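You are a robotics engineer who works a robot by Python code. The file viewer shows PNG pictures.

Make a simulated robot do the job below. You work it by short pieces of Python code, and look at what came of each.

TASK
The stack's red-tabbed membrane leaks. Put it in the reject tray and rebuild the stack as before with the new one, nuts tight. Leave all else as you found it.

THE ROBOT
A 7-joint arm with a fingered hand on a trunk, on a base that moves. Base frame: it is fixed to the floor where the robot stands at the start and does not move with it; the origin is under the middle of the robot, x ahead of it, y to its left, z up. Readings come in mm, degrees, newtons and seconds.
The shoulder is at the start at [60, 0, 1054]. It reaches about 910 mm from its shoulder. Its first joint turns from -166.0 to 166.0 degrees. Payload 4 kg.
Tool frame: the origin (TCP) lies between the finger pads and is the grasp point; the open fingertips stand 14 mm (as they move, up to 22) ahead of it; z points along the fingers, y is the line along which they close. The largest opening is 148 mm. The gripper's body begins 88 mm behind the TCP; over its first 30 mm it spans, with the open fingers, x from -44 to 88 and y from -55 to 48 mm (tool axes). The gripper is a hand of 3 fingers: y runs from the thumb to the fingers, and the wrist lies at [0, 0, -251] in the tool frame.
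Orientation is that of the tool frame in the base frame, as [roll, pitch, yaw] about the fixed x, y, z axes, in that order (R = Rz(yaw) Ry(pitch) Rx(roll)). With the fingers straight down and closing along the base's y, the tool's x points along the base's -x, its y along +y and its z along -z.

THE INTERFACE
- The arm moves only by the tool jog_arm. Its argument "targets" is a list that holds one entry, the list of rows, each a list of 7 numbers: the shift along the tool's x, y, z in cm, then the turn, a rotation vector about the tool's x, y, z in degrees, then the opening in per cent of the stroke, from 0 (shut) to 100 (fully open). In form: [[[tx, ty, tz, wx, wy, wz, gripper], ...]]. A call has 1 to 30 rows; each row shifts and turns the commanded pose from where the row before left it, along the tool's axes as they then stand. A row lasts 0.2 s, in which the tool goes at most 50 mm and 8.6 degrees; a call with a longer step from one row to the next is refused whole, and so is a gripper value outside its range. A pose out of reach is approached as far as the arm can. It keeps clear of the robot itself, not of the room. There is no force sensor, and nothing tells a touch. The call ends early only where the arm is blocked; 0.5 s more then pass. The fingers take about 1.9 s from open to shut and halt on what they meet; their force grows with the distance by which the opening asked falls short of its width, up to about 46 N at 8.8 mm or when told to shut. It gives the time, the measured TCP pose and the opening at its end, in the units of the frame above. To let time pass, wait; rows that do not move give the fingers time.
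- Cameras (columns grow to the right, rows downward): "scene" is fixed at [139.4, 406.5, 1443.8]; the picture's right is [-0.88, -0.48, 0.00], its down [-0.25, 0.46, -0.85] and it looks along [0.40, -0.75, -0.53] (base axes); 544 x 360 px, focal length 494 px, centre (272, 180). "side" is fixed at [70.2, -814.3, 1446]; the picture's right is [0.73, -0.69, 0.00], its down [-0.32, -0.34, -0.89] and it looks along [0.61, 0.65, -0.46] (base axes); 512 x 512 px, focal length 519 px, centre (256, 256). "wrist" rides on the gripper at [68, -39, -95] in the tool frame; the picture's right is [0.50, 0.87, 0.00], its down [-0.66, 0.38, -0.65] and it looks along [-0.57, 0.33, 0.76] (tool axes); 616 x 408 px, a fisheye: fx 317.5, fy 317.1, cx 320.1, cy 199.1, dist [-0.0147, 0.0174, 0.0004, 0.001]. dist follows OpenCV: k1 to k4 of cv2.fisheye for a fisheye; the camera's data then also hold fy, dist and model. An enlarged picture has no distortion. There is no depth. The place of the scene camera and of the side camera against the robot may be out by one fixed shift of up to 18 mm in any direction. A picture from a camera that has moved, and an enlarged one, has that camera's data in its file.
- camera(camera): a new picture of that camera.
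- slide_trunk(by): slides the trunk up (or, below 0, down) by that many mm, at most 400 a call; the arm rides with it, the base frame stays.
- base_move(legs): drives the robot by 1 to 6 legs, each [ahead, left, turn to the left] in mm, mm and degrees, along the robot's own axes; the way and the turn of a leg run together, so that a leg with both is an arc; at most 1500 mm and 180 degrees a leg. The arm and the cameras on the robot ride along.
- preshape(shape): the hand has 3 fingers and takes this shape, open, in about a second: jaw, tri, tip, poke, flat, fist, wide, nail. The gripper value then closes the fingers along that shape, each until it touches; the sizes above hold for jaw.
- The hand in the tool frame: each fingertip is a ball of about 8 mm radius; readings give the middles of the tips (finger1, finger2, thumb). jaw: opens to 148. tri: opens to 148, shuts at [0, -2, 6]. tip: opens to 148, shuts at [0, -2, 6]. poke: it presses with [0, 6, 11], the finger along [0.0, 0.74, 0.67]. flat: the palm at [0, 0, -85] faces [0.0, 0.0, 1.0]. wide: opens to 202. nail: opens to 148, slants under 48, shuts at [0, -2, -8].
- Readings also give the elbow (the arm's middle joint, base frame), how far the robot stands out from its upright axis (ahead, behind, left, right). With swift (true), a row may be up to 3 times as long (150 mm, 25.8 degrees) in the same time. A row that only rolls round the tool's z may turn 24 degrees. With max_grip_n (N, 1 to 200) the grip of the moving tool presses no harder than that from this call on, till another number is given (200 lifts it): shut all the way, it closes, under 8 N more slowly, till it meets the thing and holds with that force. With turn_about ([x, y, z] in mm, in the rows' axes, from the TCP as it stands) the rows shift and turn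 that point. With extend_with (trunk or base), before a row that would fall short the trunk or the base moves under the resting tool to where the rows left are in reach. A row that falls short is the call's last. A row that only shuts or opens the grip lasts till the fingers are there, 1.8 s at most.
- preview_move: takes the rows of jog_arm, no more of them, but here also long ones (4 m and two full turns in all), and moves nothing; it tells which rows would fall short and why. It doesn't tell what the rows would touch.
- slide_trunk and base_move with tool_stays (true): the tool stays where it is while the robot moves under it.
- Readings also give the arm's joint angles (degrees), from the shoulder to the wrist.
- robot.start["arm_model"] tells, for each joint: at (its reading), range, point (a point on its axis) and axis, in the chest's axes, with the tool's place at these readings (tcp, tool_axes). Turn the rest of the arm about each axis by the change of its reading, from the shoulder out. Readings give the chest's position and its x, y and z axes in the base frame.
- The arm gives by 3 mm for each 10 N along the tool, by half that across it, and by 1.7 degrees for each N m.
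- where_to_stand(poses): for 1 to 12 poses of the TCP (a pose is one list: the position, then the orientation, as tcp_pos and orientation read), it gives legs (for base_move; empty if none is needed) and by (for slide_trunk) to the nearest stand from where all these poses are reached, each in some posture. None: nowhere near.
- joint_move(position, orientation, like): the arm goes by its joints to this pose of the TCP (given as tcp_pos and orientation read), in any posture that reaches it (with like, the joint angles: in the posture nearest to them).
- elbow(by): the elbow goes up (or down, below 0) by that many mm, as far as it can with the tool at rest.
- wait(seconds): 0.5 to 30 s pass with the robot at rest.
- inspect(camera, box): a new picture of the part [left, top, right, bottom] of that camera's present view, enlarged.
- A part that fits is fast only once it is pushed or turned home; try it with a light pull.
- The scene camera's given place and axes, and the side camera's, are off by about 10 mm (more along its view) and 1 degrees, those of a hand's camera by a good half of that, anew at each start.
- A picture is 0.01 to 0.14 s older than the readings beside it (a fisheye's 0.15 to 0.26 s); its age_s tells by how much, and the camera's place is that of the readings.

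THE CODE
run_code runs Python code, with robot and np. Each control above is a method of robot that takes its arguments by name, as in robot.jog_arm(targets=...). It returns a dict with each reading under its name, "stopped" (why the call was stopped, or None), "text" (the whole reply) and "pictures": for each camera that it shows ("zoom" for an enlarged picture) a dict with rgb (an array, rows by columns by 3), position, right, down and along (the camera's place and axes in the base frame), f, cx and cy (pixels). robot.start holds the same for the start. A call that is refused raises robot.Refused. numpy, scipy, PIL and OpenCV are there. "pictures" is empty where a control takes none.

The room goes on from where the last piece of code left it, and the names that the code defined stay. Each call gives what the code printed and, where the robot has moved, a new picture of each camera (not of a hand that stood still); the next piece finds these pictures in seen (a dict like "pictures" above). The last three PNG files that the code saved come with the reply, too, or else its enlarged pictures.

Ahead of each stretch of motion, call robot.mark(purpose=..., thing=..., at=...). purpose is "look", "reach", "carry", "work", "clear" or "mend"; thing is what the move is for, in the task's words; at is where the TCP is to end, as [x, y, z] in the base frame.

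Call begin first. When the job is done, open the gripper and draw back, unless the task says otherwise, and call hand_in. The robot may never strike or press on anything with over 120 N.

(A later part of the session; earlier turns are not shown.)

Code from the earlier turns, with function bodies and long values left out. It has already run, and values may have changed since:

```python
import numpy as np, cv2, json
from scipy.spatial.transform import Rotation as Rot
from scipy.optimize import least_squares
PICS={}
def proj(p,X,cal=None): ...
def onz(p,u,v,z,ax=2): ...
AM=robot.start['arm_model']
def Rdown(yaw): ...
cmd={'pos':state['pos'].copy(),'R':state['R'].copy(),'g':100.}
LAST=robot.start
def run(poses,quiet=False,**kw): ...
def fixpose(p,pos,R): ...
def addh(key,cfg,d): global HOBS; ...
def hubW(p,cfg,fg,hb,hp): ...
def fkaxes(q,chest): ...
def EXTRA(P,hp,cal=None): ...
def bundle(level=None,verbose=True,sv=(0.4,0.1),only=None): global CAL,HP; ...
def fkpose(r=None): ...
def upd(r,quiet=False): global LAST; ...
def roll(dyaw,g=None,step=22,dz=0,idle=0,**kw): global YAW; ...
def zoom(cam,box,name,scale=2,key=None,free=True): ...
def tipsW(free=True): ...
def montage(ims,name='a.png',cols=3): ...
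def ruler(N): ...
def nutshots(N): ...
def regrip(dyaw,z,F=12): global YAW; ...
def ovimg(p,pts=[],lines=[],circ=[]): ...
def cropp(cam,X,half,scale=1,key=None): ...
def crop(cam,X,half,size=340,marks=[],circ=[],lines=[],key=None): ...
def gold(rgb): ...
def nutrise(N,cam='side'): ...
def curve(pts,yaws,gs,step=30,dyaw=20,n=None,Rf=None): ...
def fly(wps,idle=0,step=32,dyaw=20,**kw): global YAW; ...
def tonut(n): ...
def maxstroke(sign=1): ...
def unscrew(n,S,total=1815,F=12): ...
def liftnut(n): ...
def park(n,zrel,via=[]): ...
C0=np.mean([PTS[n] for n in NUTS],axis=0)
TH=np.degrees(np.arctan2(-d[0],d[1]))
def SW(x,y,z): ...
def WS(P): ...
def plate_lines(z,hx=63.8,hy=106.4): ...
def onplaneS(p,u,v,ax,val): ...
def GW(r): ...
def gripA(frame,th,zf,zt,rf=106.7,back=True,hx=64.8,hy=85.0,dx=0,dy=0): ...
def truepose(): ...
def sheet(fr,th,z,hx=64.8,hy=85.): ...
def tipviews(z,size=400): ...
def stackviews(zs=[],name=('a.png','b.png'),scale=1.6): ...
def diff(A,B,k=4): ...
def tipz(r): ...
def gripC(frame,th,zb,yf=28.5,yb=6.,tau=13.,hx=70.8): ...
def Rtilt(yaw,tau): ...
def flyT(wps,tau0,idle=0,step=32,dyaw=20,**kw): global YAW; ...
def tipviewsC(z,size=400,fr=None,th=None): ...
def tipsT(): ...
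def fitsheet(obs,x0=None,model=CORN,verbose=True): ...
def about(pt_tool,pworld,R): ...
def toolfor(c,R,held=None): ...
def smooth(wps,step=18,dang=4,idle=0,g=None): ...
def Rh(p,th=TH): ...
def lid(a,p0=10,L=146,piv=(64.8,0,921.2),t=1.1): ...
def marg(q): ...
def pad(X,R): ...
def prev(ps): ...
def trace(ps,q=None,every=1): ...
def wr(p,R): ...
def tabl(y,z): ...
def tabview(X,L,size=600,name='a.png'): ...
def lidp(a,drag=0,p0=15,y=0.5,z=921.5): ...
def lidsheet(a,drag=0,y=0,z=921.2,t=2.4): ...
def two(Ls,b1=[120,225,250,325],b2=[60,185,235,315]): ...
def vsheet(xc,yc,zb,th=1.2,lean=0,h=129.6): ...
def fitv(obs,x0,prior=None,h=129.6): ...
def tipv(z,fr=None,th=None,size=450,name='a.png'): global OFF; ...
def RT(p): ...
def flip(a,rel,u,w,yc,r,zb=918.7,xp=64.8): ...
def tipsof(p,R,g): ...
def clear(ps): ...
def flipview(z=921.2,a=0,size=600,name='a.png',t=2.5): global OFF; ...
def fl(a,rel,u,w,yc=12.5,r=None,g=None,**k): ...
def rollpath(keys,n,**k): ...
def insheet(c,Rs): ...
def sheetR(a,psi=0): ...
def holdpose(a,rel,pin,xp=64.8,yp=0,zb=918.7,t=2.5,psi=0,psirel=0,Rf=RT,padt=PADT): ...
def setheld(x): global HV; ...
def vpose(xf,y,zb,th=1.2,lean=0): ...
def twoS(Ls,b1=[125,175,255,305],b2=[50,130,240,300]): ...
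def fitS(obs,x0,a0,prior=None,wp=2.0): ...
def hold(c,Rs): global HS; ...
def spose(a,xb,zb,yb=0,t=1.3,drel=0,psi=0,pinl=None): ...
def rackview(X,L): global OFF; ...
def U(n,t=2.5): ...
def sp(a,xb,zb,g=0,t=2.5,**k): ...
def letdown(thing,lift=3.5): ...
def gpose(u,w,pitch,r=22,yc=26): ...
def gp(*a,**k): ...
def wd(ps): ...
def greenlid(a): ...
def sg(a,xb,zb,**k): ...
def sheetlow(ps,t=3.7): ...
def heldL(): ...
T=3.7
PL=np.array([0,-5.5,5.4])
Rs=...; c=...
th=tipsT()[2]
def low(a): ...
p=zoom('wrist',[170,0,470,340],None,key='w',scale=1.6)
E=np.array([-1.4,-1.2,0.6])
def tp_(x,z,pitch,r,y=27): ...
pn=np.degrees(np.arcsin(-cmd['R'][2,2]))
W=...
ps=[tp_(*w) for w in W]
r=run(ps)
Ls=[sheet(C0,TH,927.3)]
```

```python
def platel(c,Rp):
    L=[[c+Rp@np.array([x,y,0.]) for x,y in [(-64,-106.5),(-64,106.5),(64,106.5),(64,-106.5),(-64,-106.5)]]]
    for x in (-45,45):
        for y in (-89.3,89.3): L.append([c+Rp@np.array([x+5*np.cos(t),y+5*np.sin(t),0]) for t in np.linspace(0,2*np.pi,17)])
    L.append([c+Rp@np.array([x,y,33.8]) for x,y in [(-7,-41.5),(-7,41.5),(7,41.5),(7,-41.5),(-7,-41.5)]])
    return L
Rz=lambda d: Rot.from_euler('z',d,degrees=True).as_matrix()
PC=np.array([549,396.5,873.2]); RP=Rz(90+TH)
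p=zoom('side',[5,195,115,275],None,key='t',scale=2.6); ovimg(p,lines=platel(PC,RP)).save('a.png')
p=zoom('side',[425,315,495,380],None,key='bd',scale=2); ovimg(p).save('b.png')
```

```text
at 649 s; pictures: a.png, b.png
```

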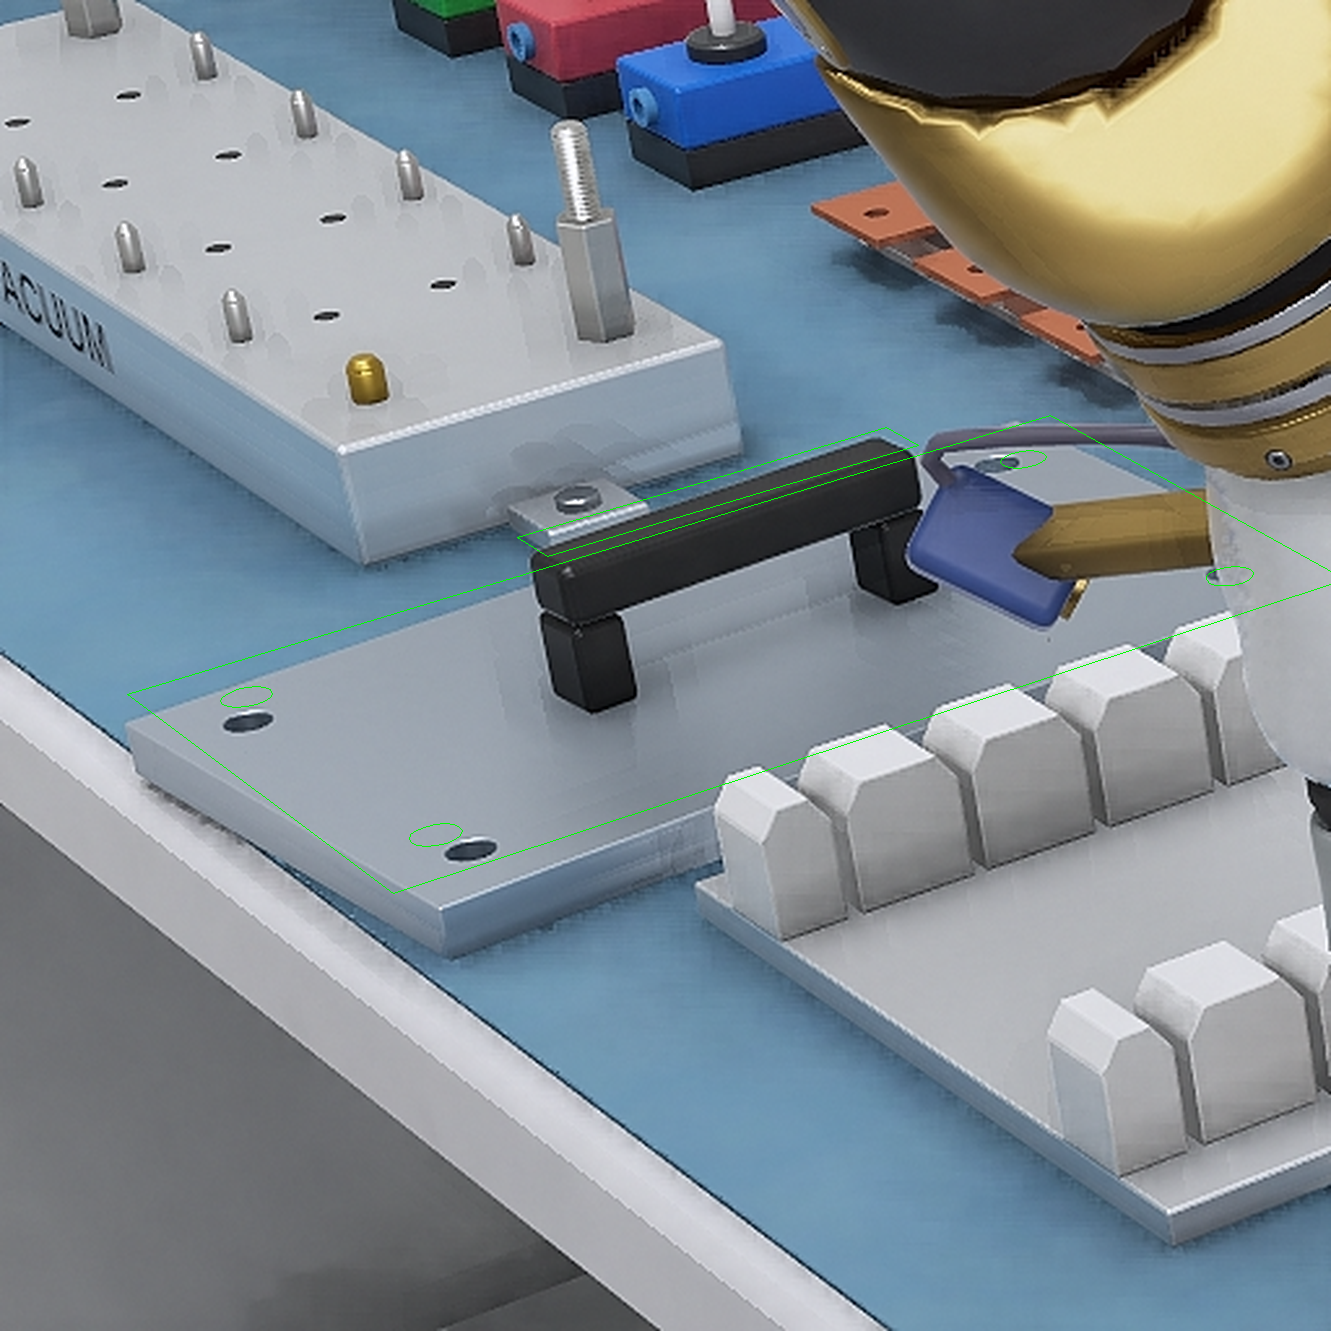

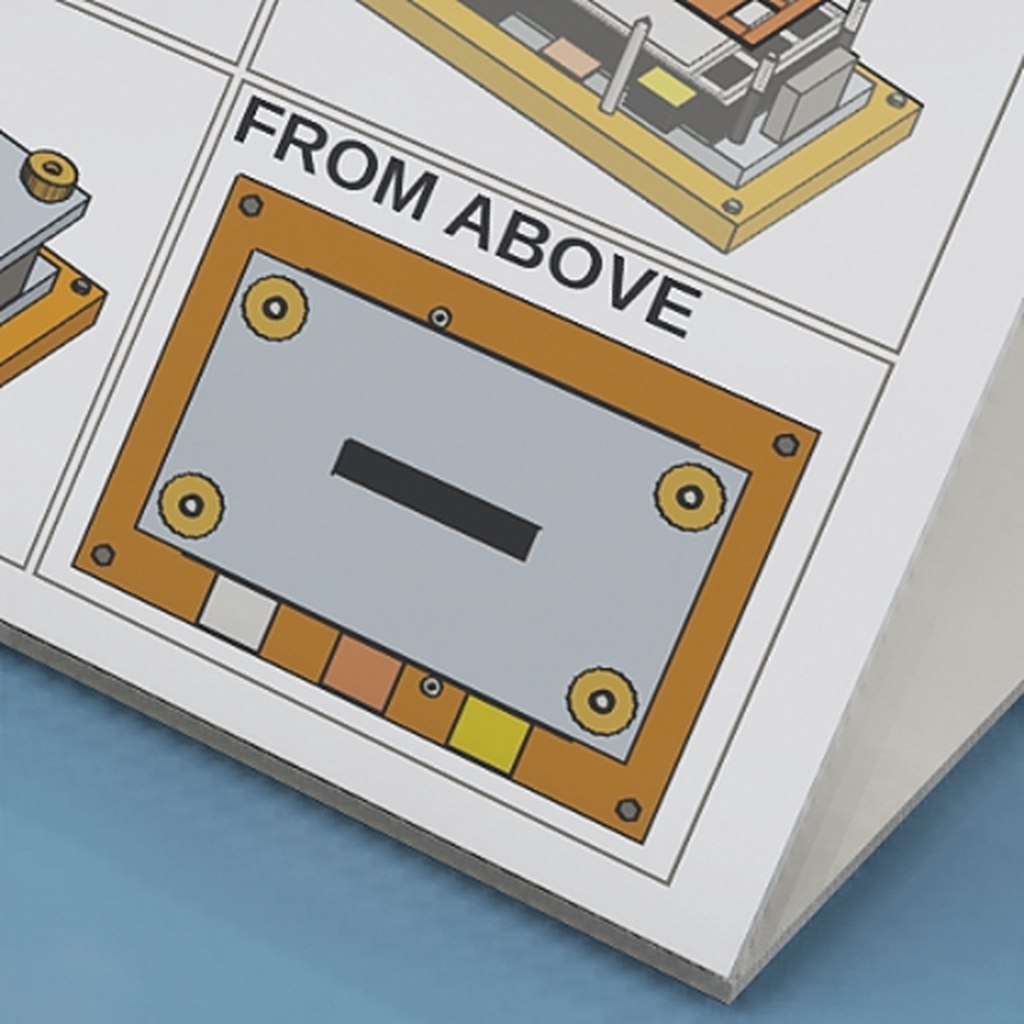

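```python
ob=[((45,89.3,0),248,721),((-45,89.3,0),470,850),((45,-89.3,0),997,466),((64,106.5,0),127,724),((-64,106.5,0),441,910)]
def f(x): return np.concatenate([proj(PICS['t'],np.array([x[0],x[1],873.2])+Rz(x[2])@np.array(m))[0]-[u,v] for m,u,v in ob])
s=least_squares(f,[549,396,91]); print(s.x,np.round(s.fun,1))
for m,u,v in ob: print(m,np.round(onz('t',u,v,873.2),1))
PC=np.array([s.x[0],s.x[1],873.2]); PH=s.x[2]; RP=Rz(PH)
ovimg('t',lines=platel(PC,RP)).save('a.png')
print(LAST['joint angles'],AM['range'])
print(robot.where_to_stand(poses=[[PC[0],PC[1],900,180,0,PH+90],[613,-44,966,180,0,91],[480,-425,880,180,0,90],[655,-133,960,180,0,0],[652,46,960,180,0,0]])['text'])
```

```text
[547.42 391.29  95.31] [ 0.2  1.1  1.9  0.9  1.8 -1.7 -3.1 -0.8 -0.6 -0.4]
(45, 89.3, 0) [454.5 428.4 873.2]
(-45, 89.3, 0) [462.6 338.9 873.2]
(45, -89.3, 0) [631.4 443.7 873.2]
(64, 106.5, 0) [435.8 444.3 873.2]
(-64, 106.5, 0) [447.3 317.5 873.2]
[-30.3, 47.8, -66.0, 124.2, 96.0, 49.8, -98.2] [[-164.0, 164.0], [-84.0, 118.0], [-147.0, 147.0], [2.0, 147.0], [-164.0, 164.0], [-115.0, 115.0], [-172.0, 172.0]]
legs: [[75.0, -75.0, 0.0]]
by: 0.0
at 649 s; pictures: scene, wrist, side, a.png
```

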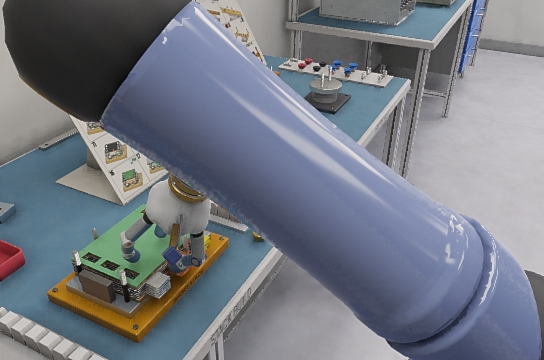

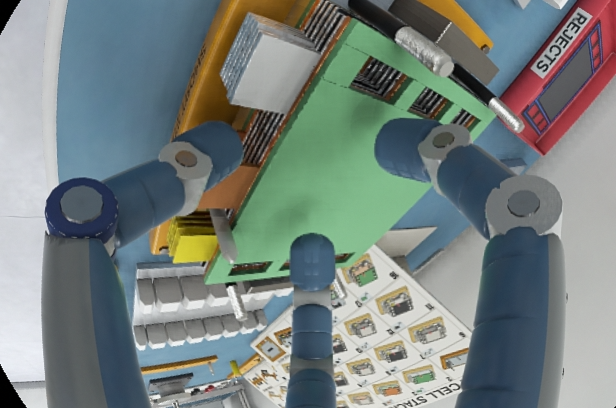

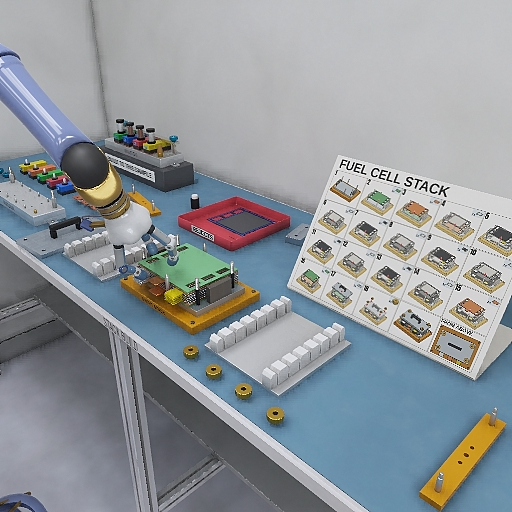

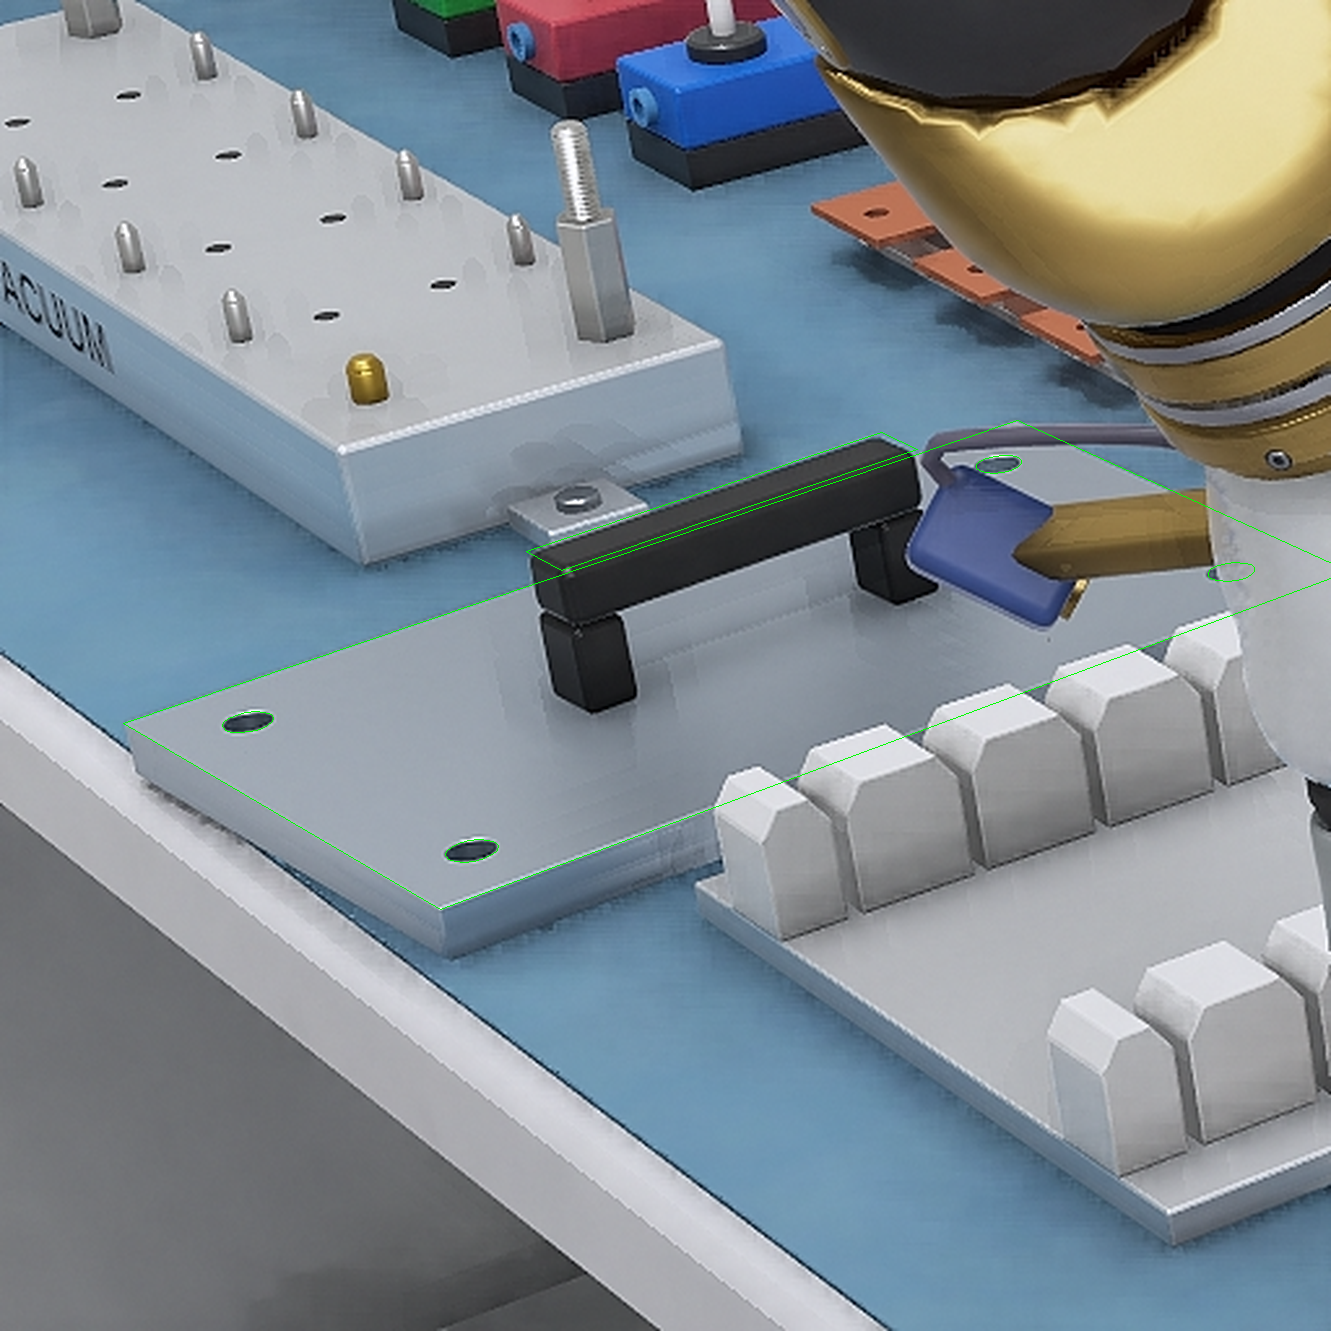

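```python
E=np.array([-1.5,-0.8,0.5])
HP=PC+RP@np.array([4.5,0,0]); HP[2]=899.0; RHp=Rdown(PH+90)
ps=smooth([(np.array([548,-12,985.]),RT(66),GW(35)),(np.array([545,70,1010.]),Rz(15)@RT(75),GW(35)),(np.array([546,250,990.]),Rz(62)@RT(87),GW(34)),(HP-E+[0,-15,58],Rz(-4)@RHp,GW(34)),(HP-E+[0,0,30],RHp,GW(34))],step=30,dang=6,idle=2)
print(len(ps),wd(ps),prev(ps),clear(ps)); q=trace(ps,every=3)
```

```text
26 (377, 538) every row is in reach
fingertips at the last pose, as now bent (base frame): [[515.0, 410.0, 923.0], [574.0, 416.0, 923.0], [550.0, 361.0, 923.0]] 20.1
0 [550. -17. 958.] [-31.  48. -67. 123.  94.  49. -96.] 0.0
3 [ 546.   13. 1000.] [-40.  46. -75. 119.  76.  55. -80.] 0.0
6 [ 545.   89. 1010.] [-49.  46. -76. 115.  66.  60. -78.] 0.0
9 [ 545.  145. 1006.] [-53.  47. -74. 110.  61.  63. -80.] 0.0
12 [546. 197. 998.] [-57.  49. -71. 105.  57.  65. -84.] 0.0
15 [546. 255. 989.] [-60.  51. -67. 101.  55.  66. -89.] 0.0
18 [548. 330. 976.] [-64.  54. -63.  93.  53.  66. -92.] 0.0
21 [549. 388. 949.] [-65.  58. -58.  85.  52.  66. -96.] 0.0
24 [549. 397. 928.] [-64.  60. -56.  85.  53.  65. -98.] 0.0
25 [549. 397. 928.] [-64.  60. -56.  85.  53.  65. -98.] 0.0
at 649 s; pictures: scene, wrist, side
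```

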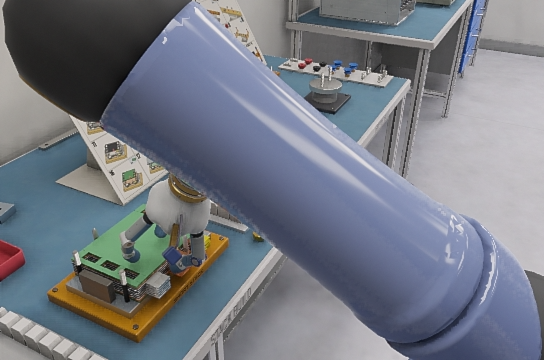

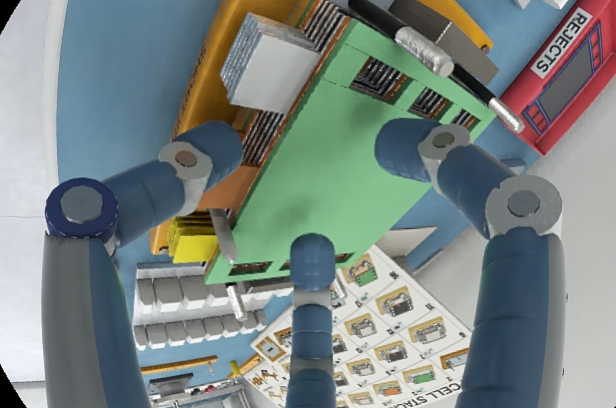

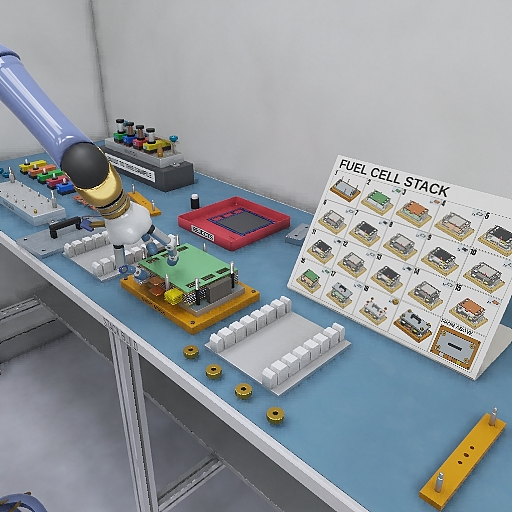

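```python
ps=smooth([(np.array([548,-12,985.]),RT(66),GW(35)),(np.array([545,70,1010.]),Rz(15)@RT(75),GW(35)),(np.array([546,250,990.]),Rz(62)@RT(87),GW(36)),(HP-E+[0,-15,62],Rz(-4)@RHp,GW(36)),(HP-E+[0,0,32],RHp,GW(36)),(HP-E+[0,0,14],RHp,GW(36)),(HP-E,RHp,GW(36))],step=30,dang=6,idle=2)
print(len(ps))
robot.mark(purpose='reach',thing='end plate',at=list(HP))
r=run(ps); OFF=truepose()-cmd['pos']; print(OFF)
cc=[(x,8) for x in tipsT()]; L=platel(PC,RP)
montage([crop('side',PC+[0,0,25],22,700,circ=cc,lines=L),crop('wrist',PC+[0,0,25],130,700,circ=cc,lines=L)],'a.png',cols=2)
```

```text
29
t 655.1 cmd [548.5 396.6 898.5] err [-1.7 -0.4 -0.8] [ 0.  -0.1  0.3] fkerr [-1.5 -0.4  0.7] w 57.1 r [36.6 35.7 35.6] z [5.3 6.2 6.5] q [-62.8, 61.4, -52.5, 85.3, 53.2, 60.4, -98.0] 
[-1.08 -0.59 -0.1 ]
at 655 s; pictures: scene, wrist, side, a.png
```

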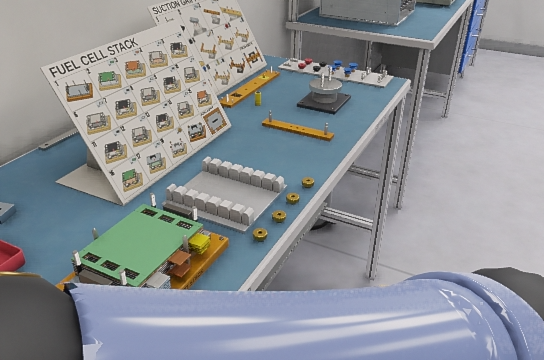

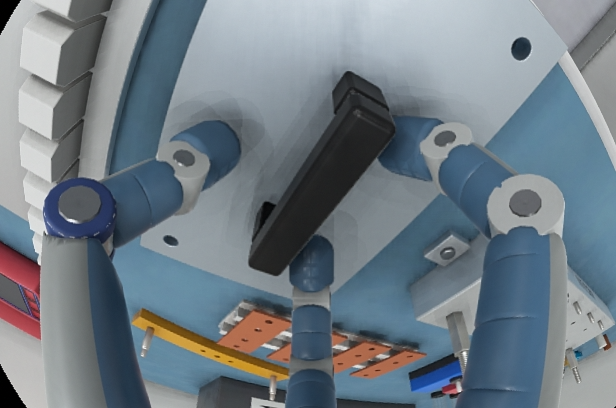

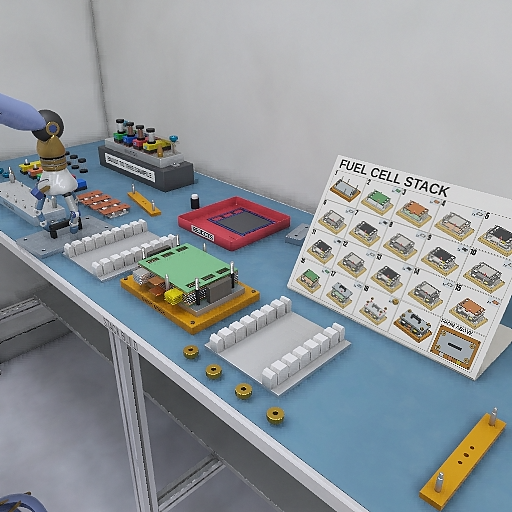

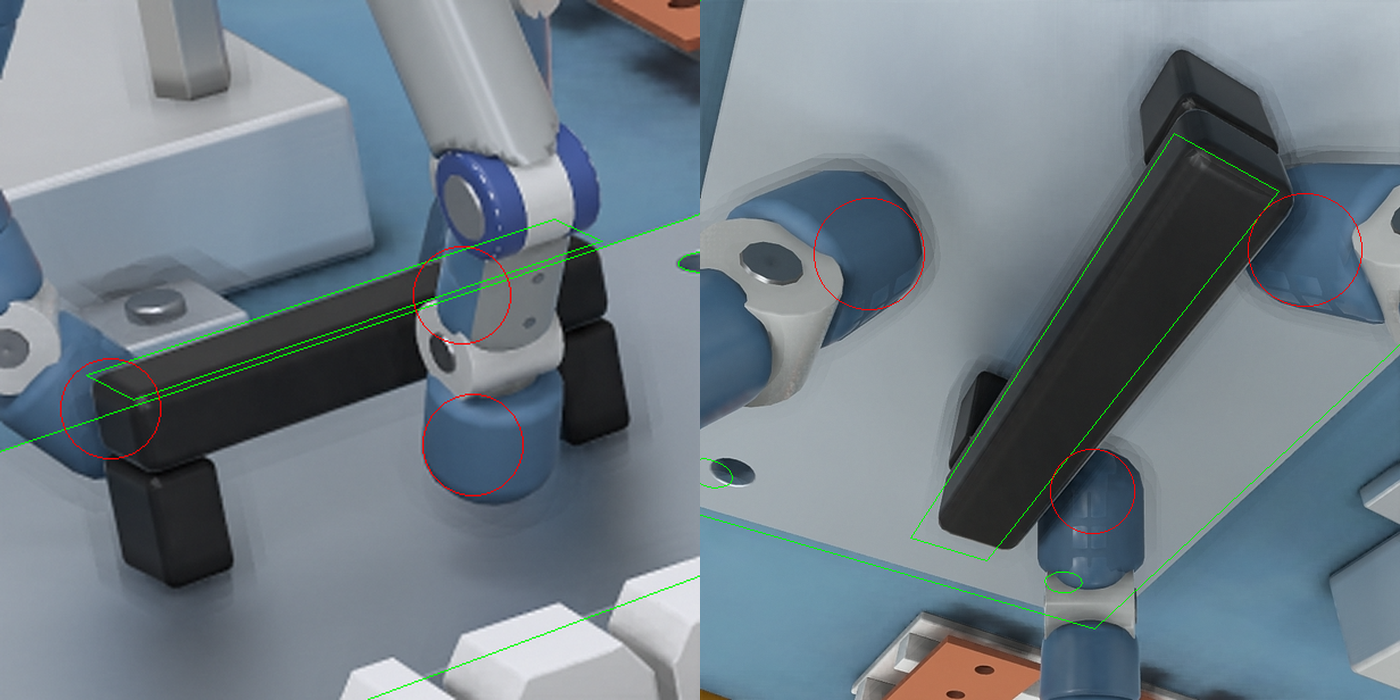

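```python
p=zoom('wrist',[110,0,600,325],None,key='w',scale=2); ovimg(p,lines=L).save('a.png'); print(p.get('model'),p['rgb'].shape)
import types
pw=robot.camera(camera='wrist')['pictures']['wrist']; pw=dict(pw); pw['cam']='wrist'; pw['scale']=2.4; fixpose(pw,cmd['pos']+OFF,cmd['R']); PICS['wf']=pw; ovimg(pw,lines=L).save('b.png')
```

```text
None (616, 616, 3)
at 655 s; pictures: a.png, b.png
```

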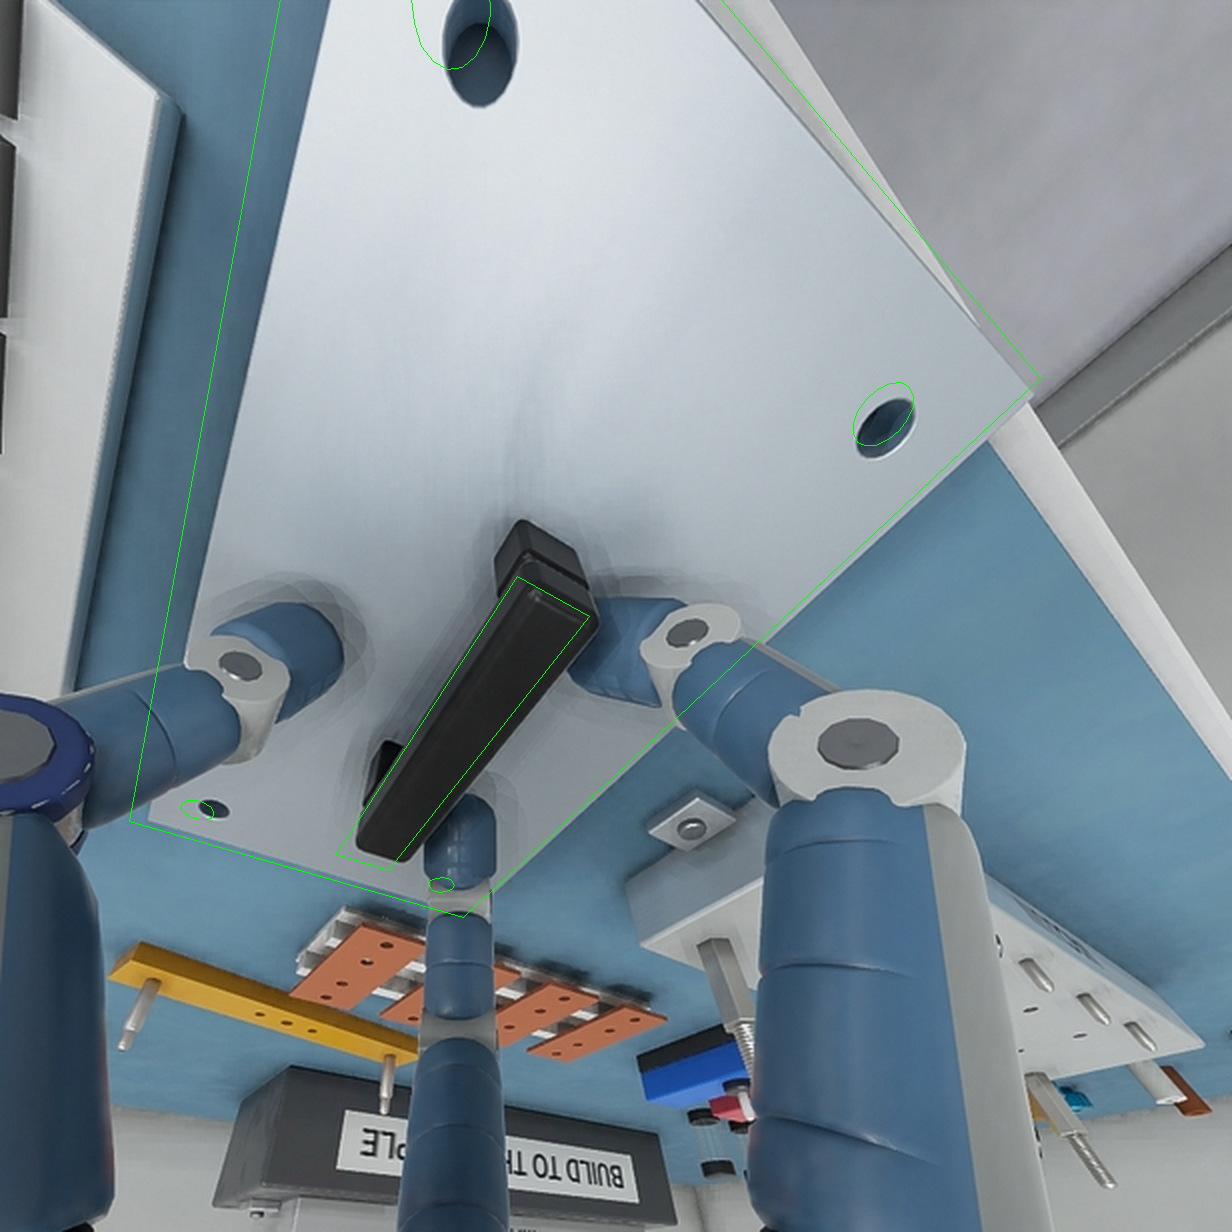

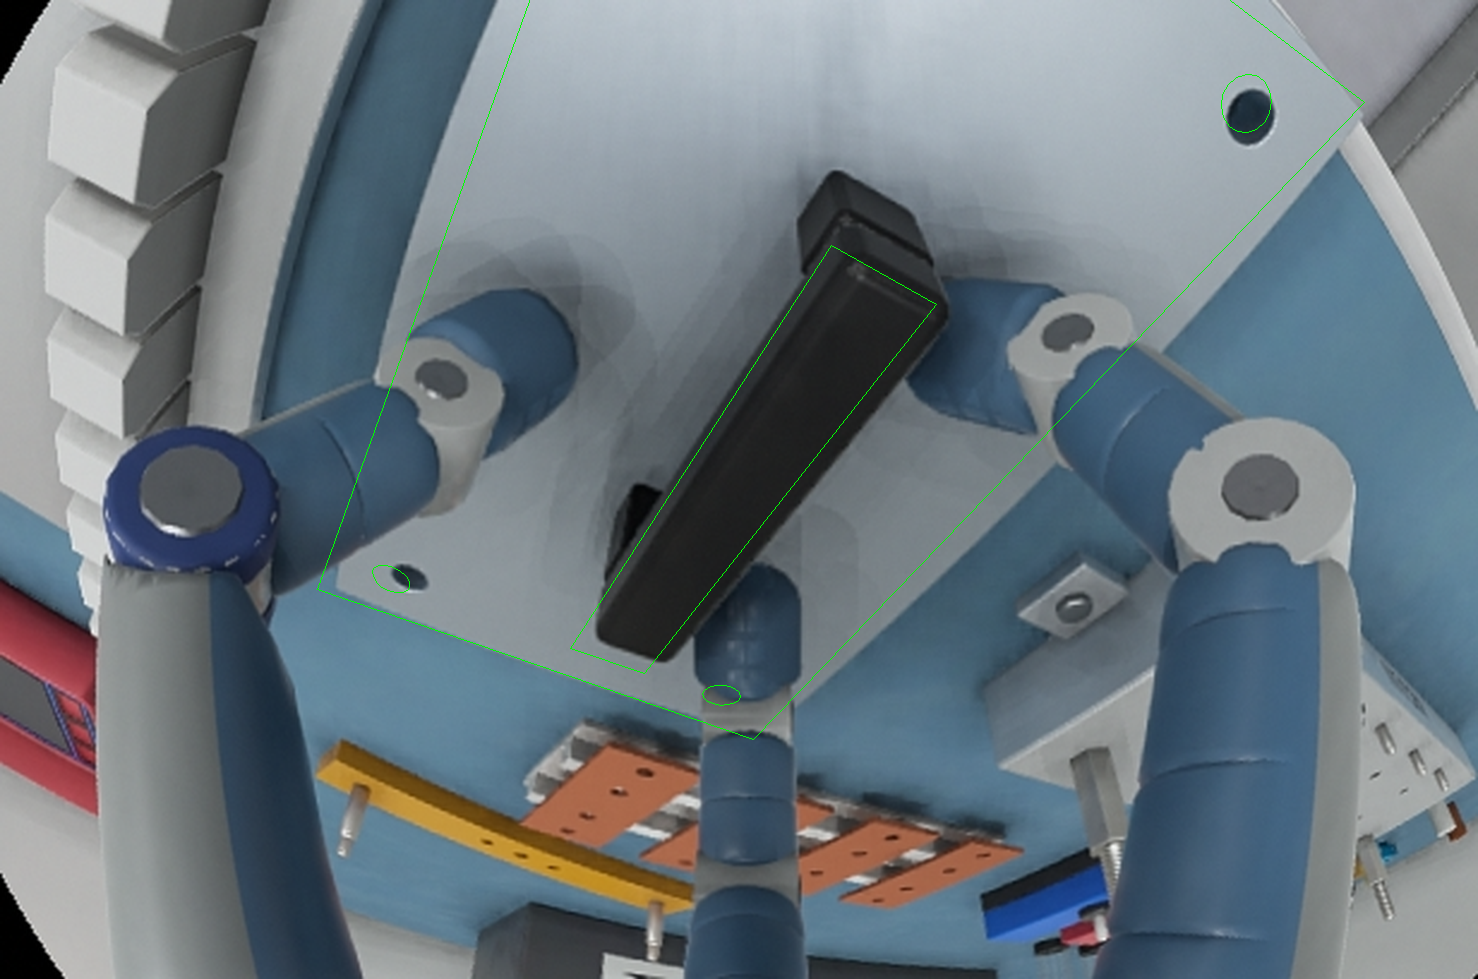

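```python
def fitplate(ob,c0,R0,zfix=None):
    def f(x):
        R=R0@Rot.from_rotvec(np.radians(x[3:])).as_matrix(); e=[proj(PICS[k],x[:3]+R@np.array(m,float))[0]-[u,v] for k,m,u,v in ob]
        if zfix: e.append(zfix*x[3:5])
        return np.concatenate(e)
    s=least_squares(f,np.r_[c0,0,0,0]); R=R0@Rot.from_rotvec(np.radians(s.x[3:])).as_matrix()
    print('c',np.round(s.x[:3],1),'d',np.round(R0.T@(s.x[:3]-c0),1),'rot',np.round(s.x[3:],2),'res',np.round(s.fun,1)); return s.x[:3],R
ob=[('w',(45,89.3,0),885,428),('w',(-45,89.3,0),480,46),('w',(-45,-89.3,0),213,809),('w',(64,106.5,0),1033,394),('w',(-64,-106.5,0),148,821)]
c2,R2=fitplate(ob,PC,RP); c2,R2=fitplate(ob,PC,RP,zfix=10)
ovimg('w',lines=platel(c2,R2)).save('a.png')
```

```text
c [547.5 395.8 870.2] d [ 4.5 -0.5 -3. ] rot [ 0.22  0.9  -0.03] res [-1.1  0.5  0.2 -0.1  1.4  0.4  0.6 -0.4 -1.2 -0.3]
c [547.5 395.6 870.2] d [ 4.3 -0.4 -3. ] rot [-0.1   0.11 -0.08] res [-0.9  0.2 -0.3  1.   0.7 -0.3  1.8 -0.6 -1.7 -1.4 -1.   1.1]
at 655 s; pictures: a.png
```

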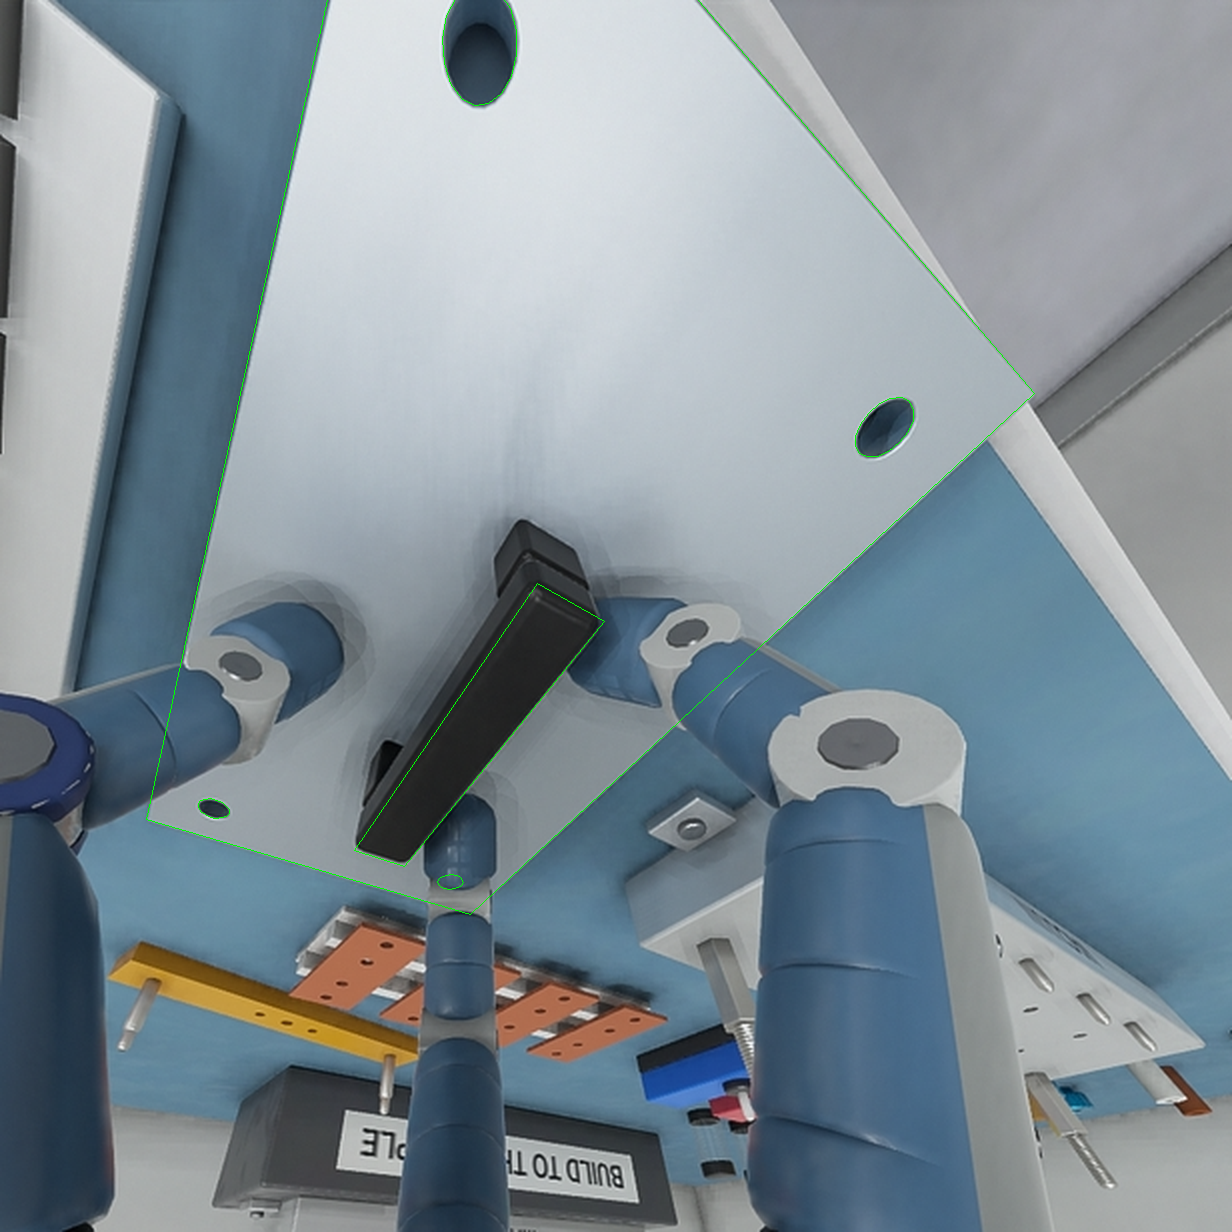

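```python
PC=c2.copy(); RP=Rz(PH-0.08); RHp=Rdown(PH-0.08+90)
HP=PC+RP@np.array([4.5,0,25.8]); E=OFF.copy()
run([(HP-E,RHp,GW(30)),(HP-E,RHp,GW(26)),(HP-E,RHp,GW(26)),(HP-E,RHp,0),(HP-E,RHp,0)],max_grip_n=16); print(LAST['fingertips'])
robot.mark(purpose='carry',thing='end plate',at=list(SW(4.5,0,967)))
ps=smooth([(HP-E+[0,0,10],RHp,0),(HP-E+[1,0,52],RHp,0)],step=9,idle=2)
r=run(ps); print(r['fingertips']); OFF=truepose()-cmd['pos']; print(OFF)
L=platel(PC+(cmd['pos']+OFF-HP),RP)
p=zoom('wrist',[110,0,600,325],None,key='w',scale=2); ovimg(p,lines=L).save('a.png')
p=zoom('side',[5,175,115,265],None,key='t',scale=2.2); ovimg(p,lines=L).save('b.png')
```

```text
t 659.2 cmd [548.1 400.6 896.1] err [-2.4 -1.6 -2. ] [-0.1 -0.   0.3] fkerr [-1.9 -1.3 -0.4] w 19.2 r [12.2  6.8 19.9] z [0.6 5.5 5.4] q [-63.0, 61.6, -52.2, 85.1, 53.2, 60.2, -97.5] 
[[9.7, 7.4, 0.6], [-2.1, 6.5, 5.5], [0.3, -19.9, 5.4]]
t 662.3 cmd [549.1 400.6 948.1] err [-2.6 -0.5  1.3] [-0.  -0.   0.3] fkerr [-2.1 -0.6  0.9] w 18.3 r [11.2  6.8 20.5] z [0.4 5.5 5.4] q [-64.4, 57.1, -55.6, 84.2, 49.8, 65.3, -95.7] 
[[8.9, 6.8, 0.4], [-2.1, 6.5, 5.5], [0.1, -20.5, 5.4]]
[-2.36 -1.01  1.11]
at 662 s; pictures: scene, wrist, side, a.png, b.png
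```

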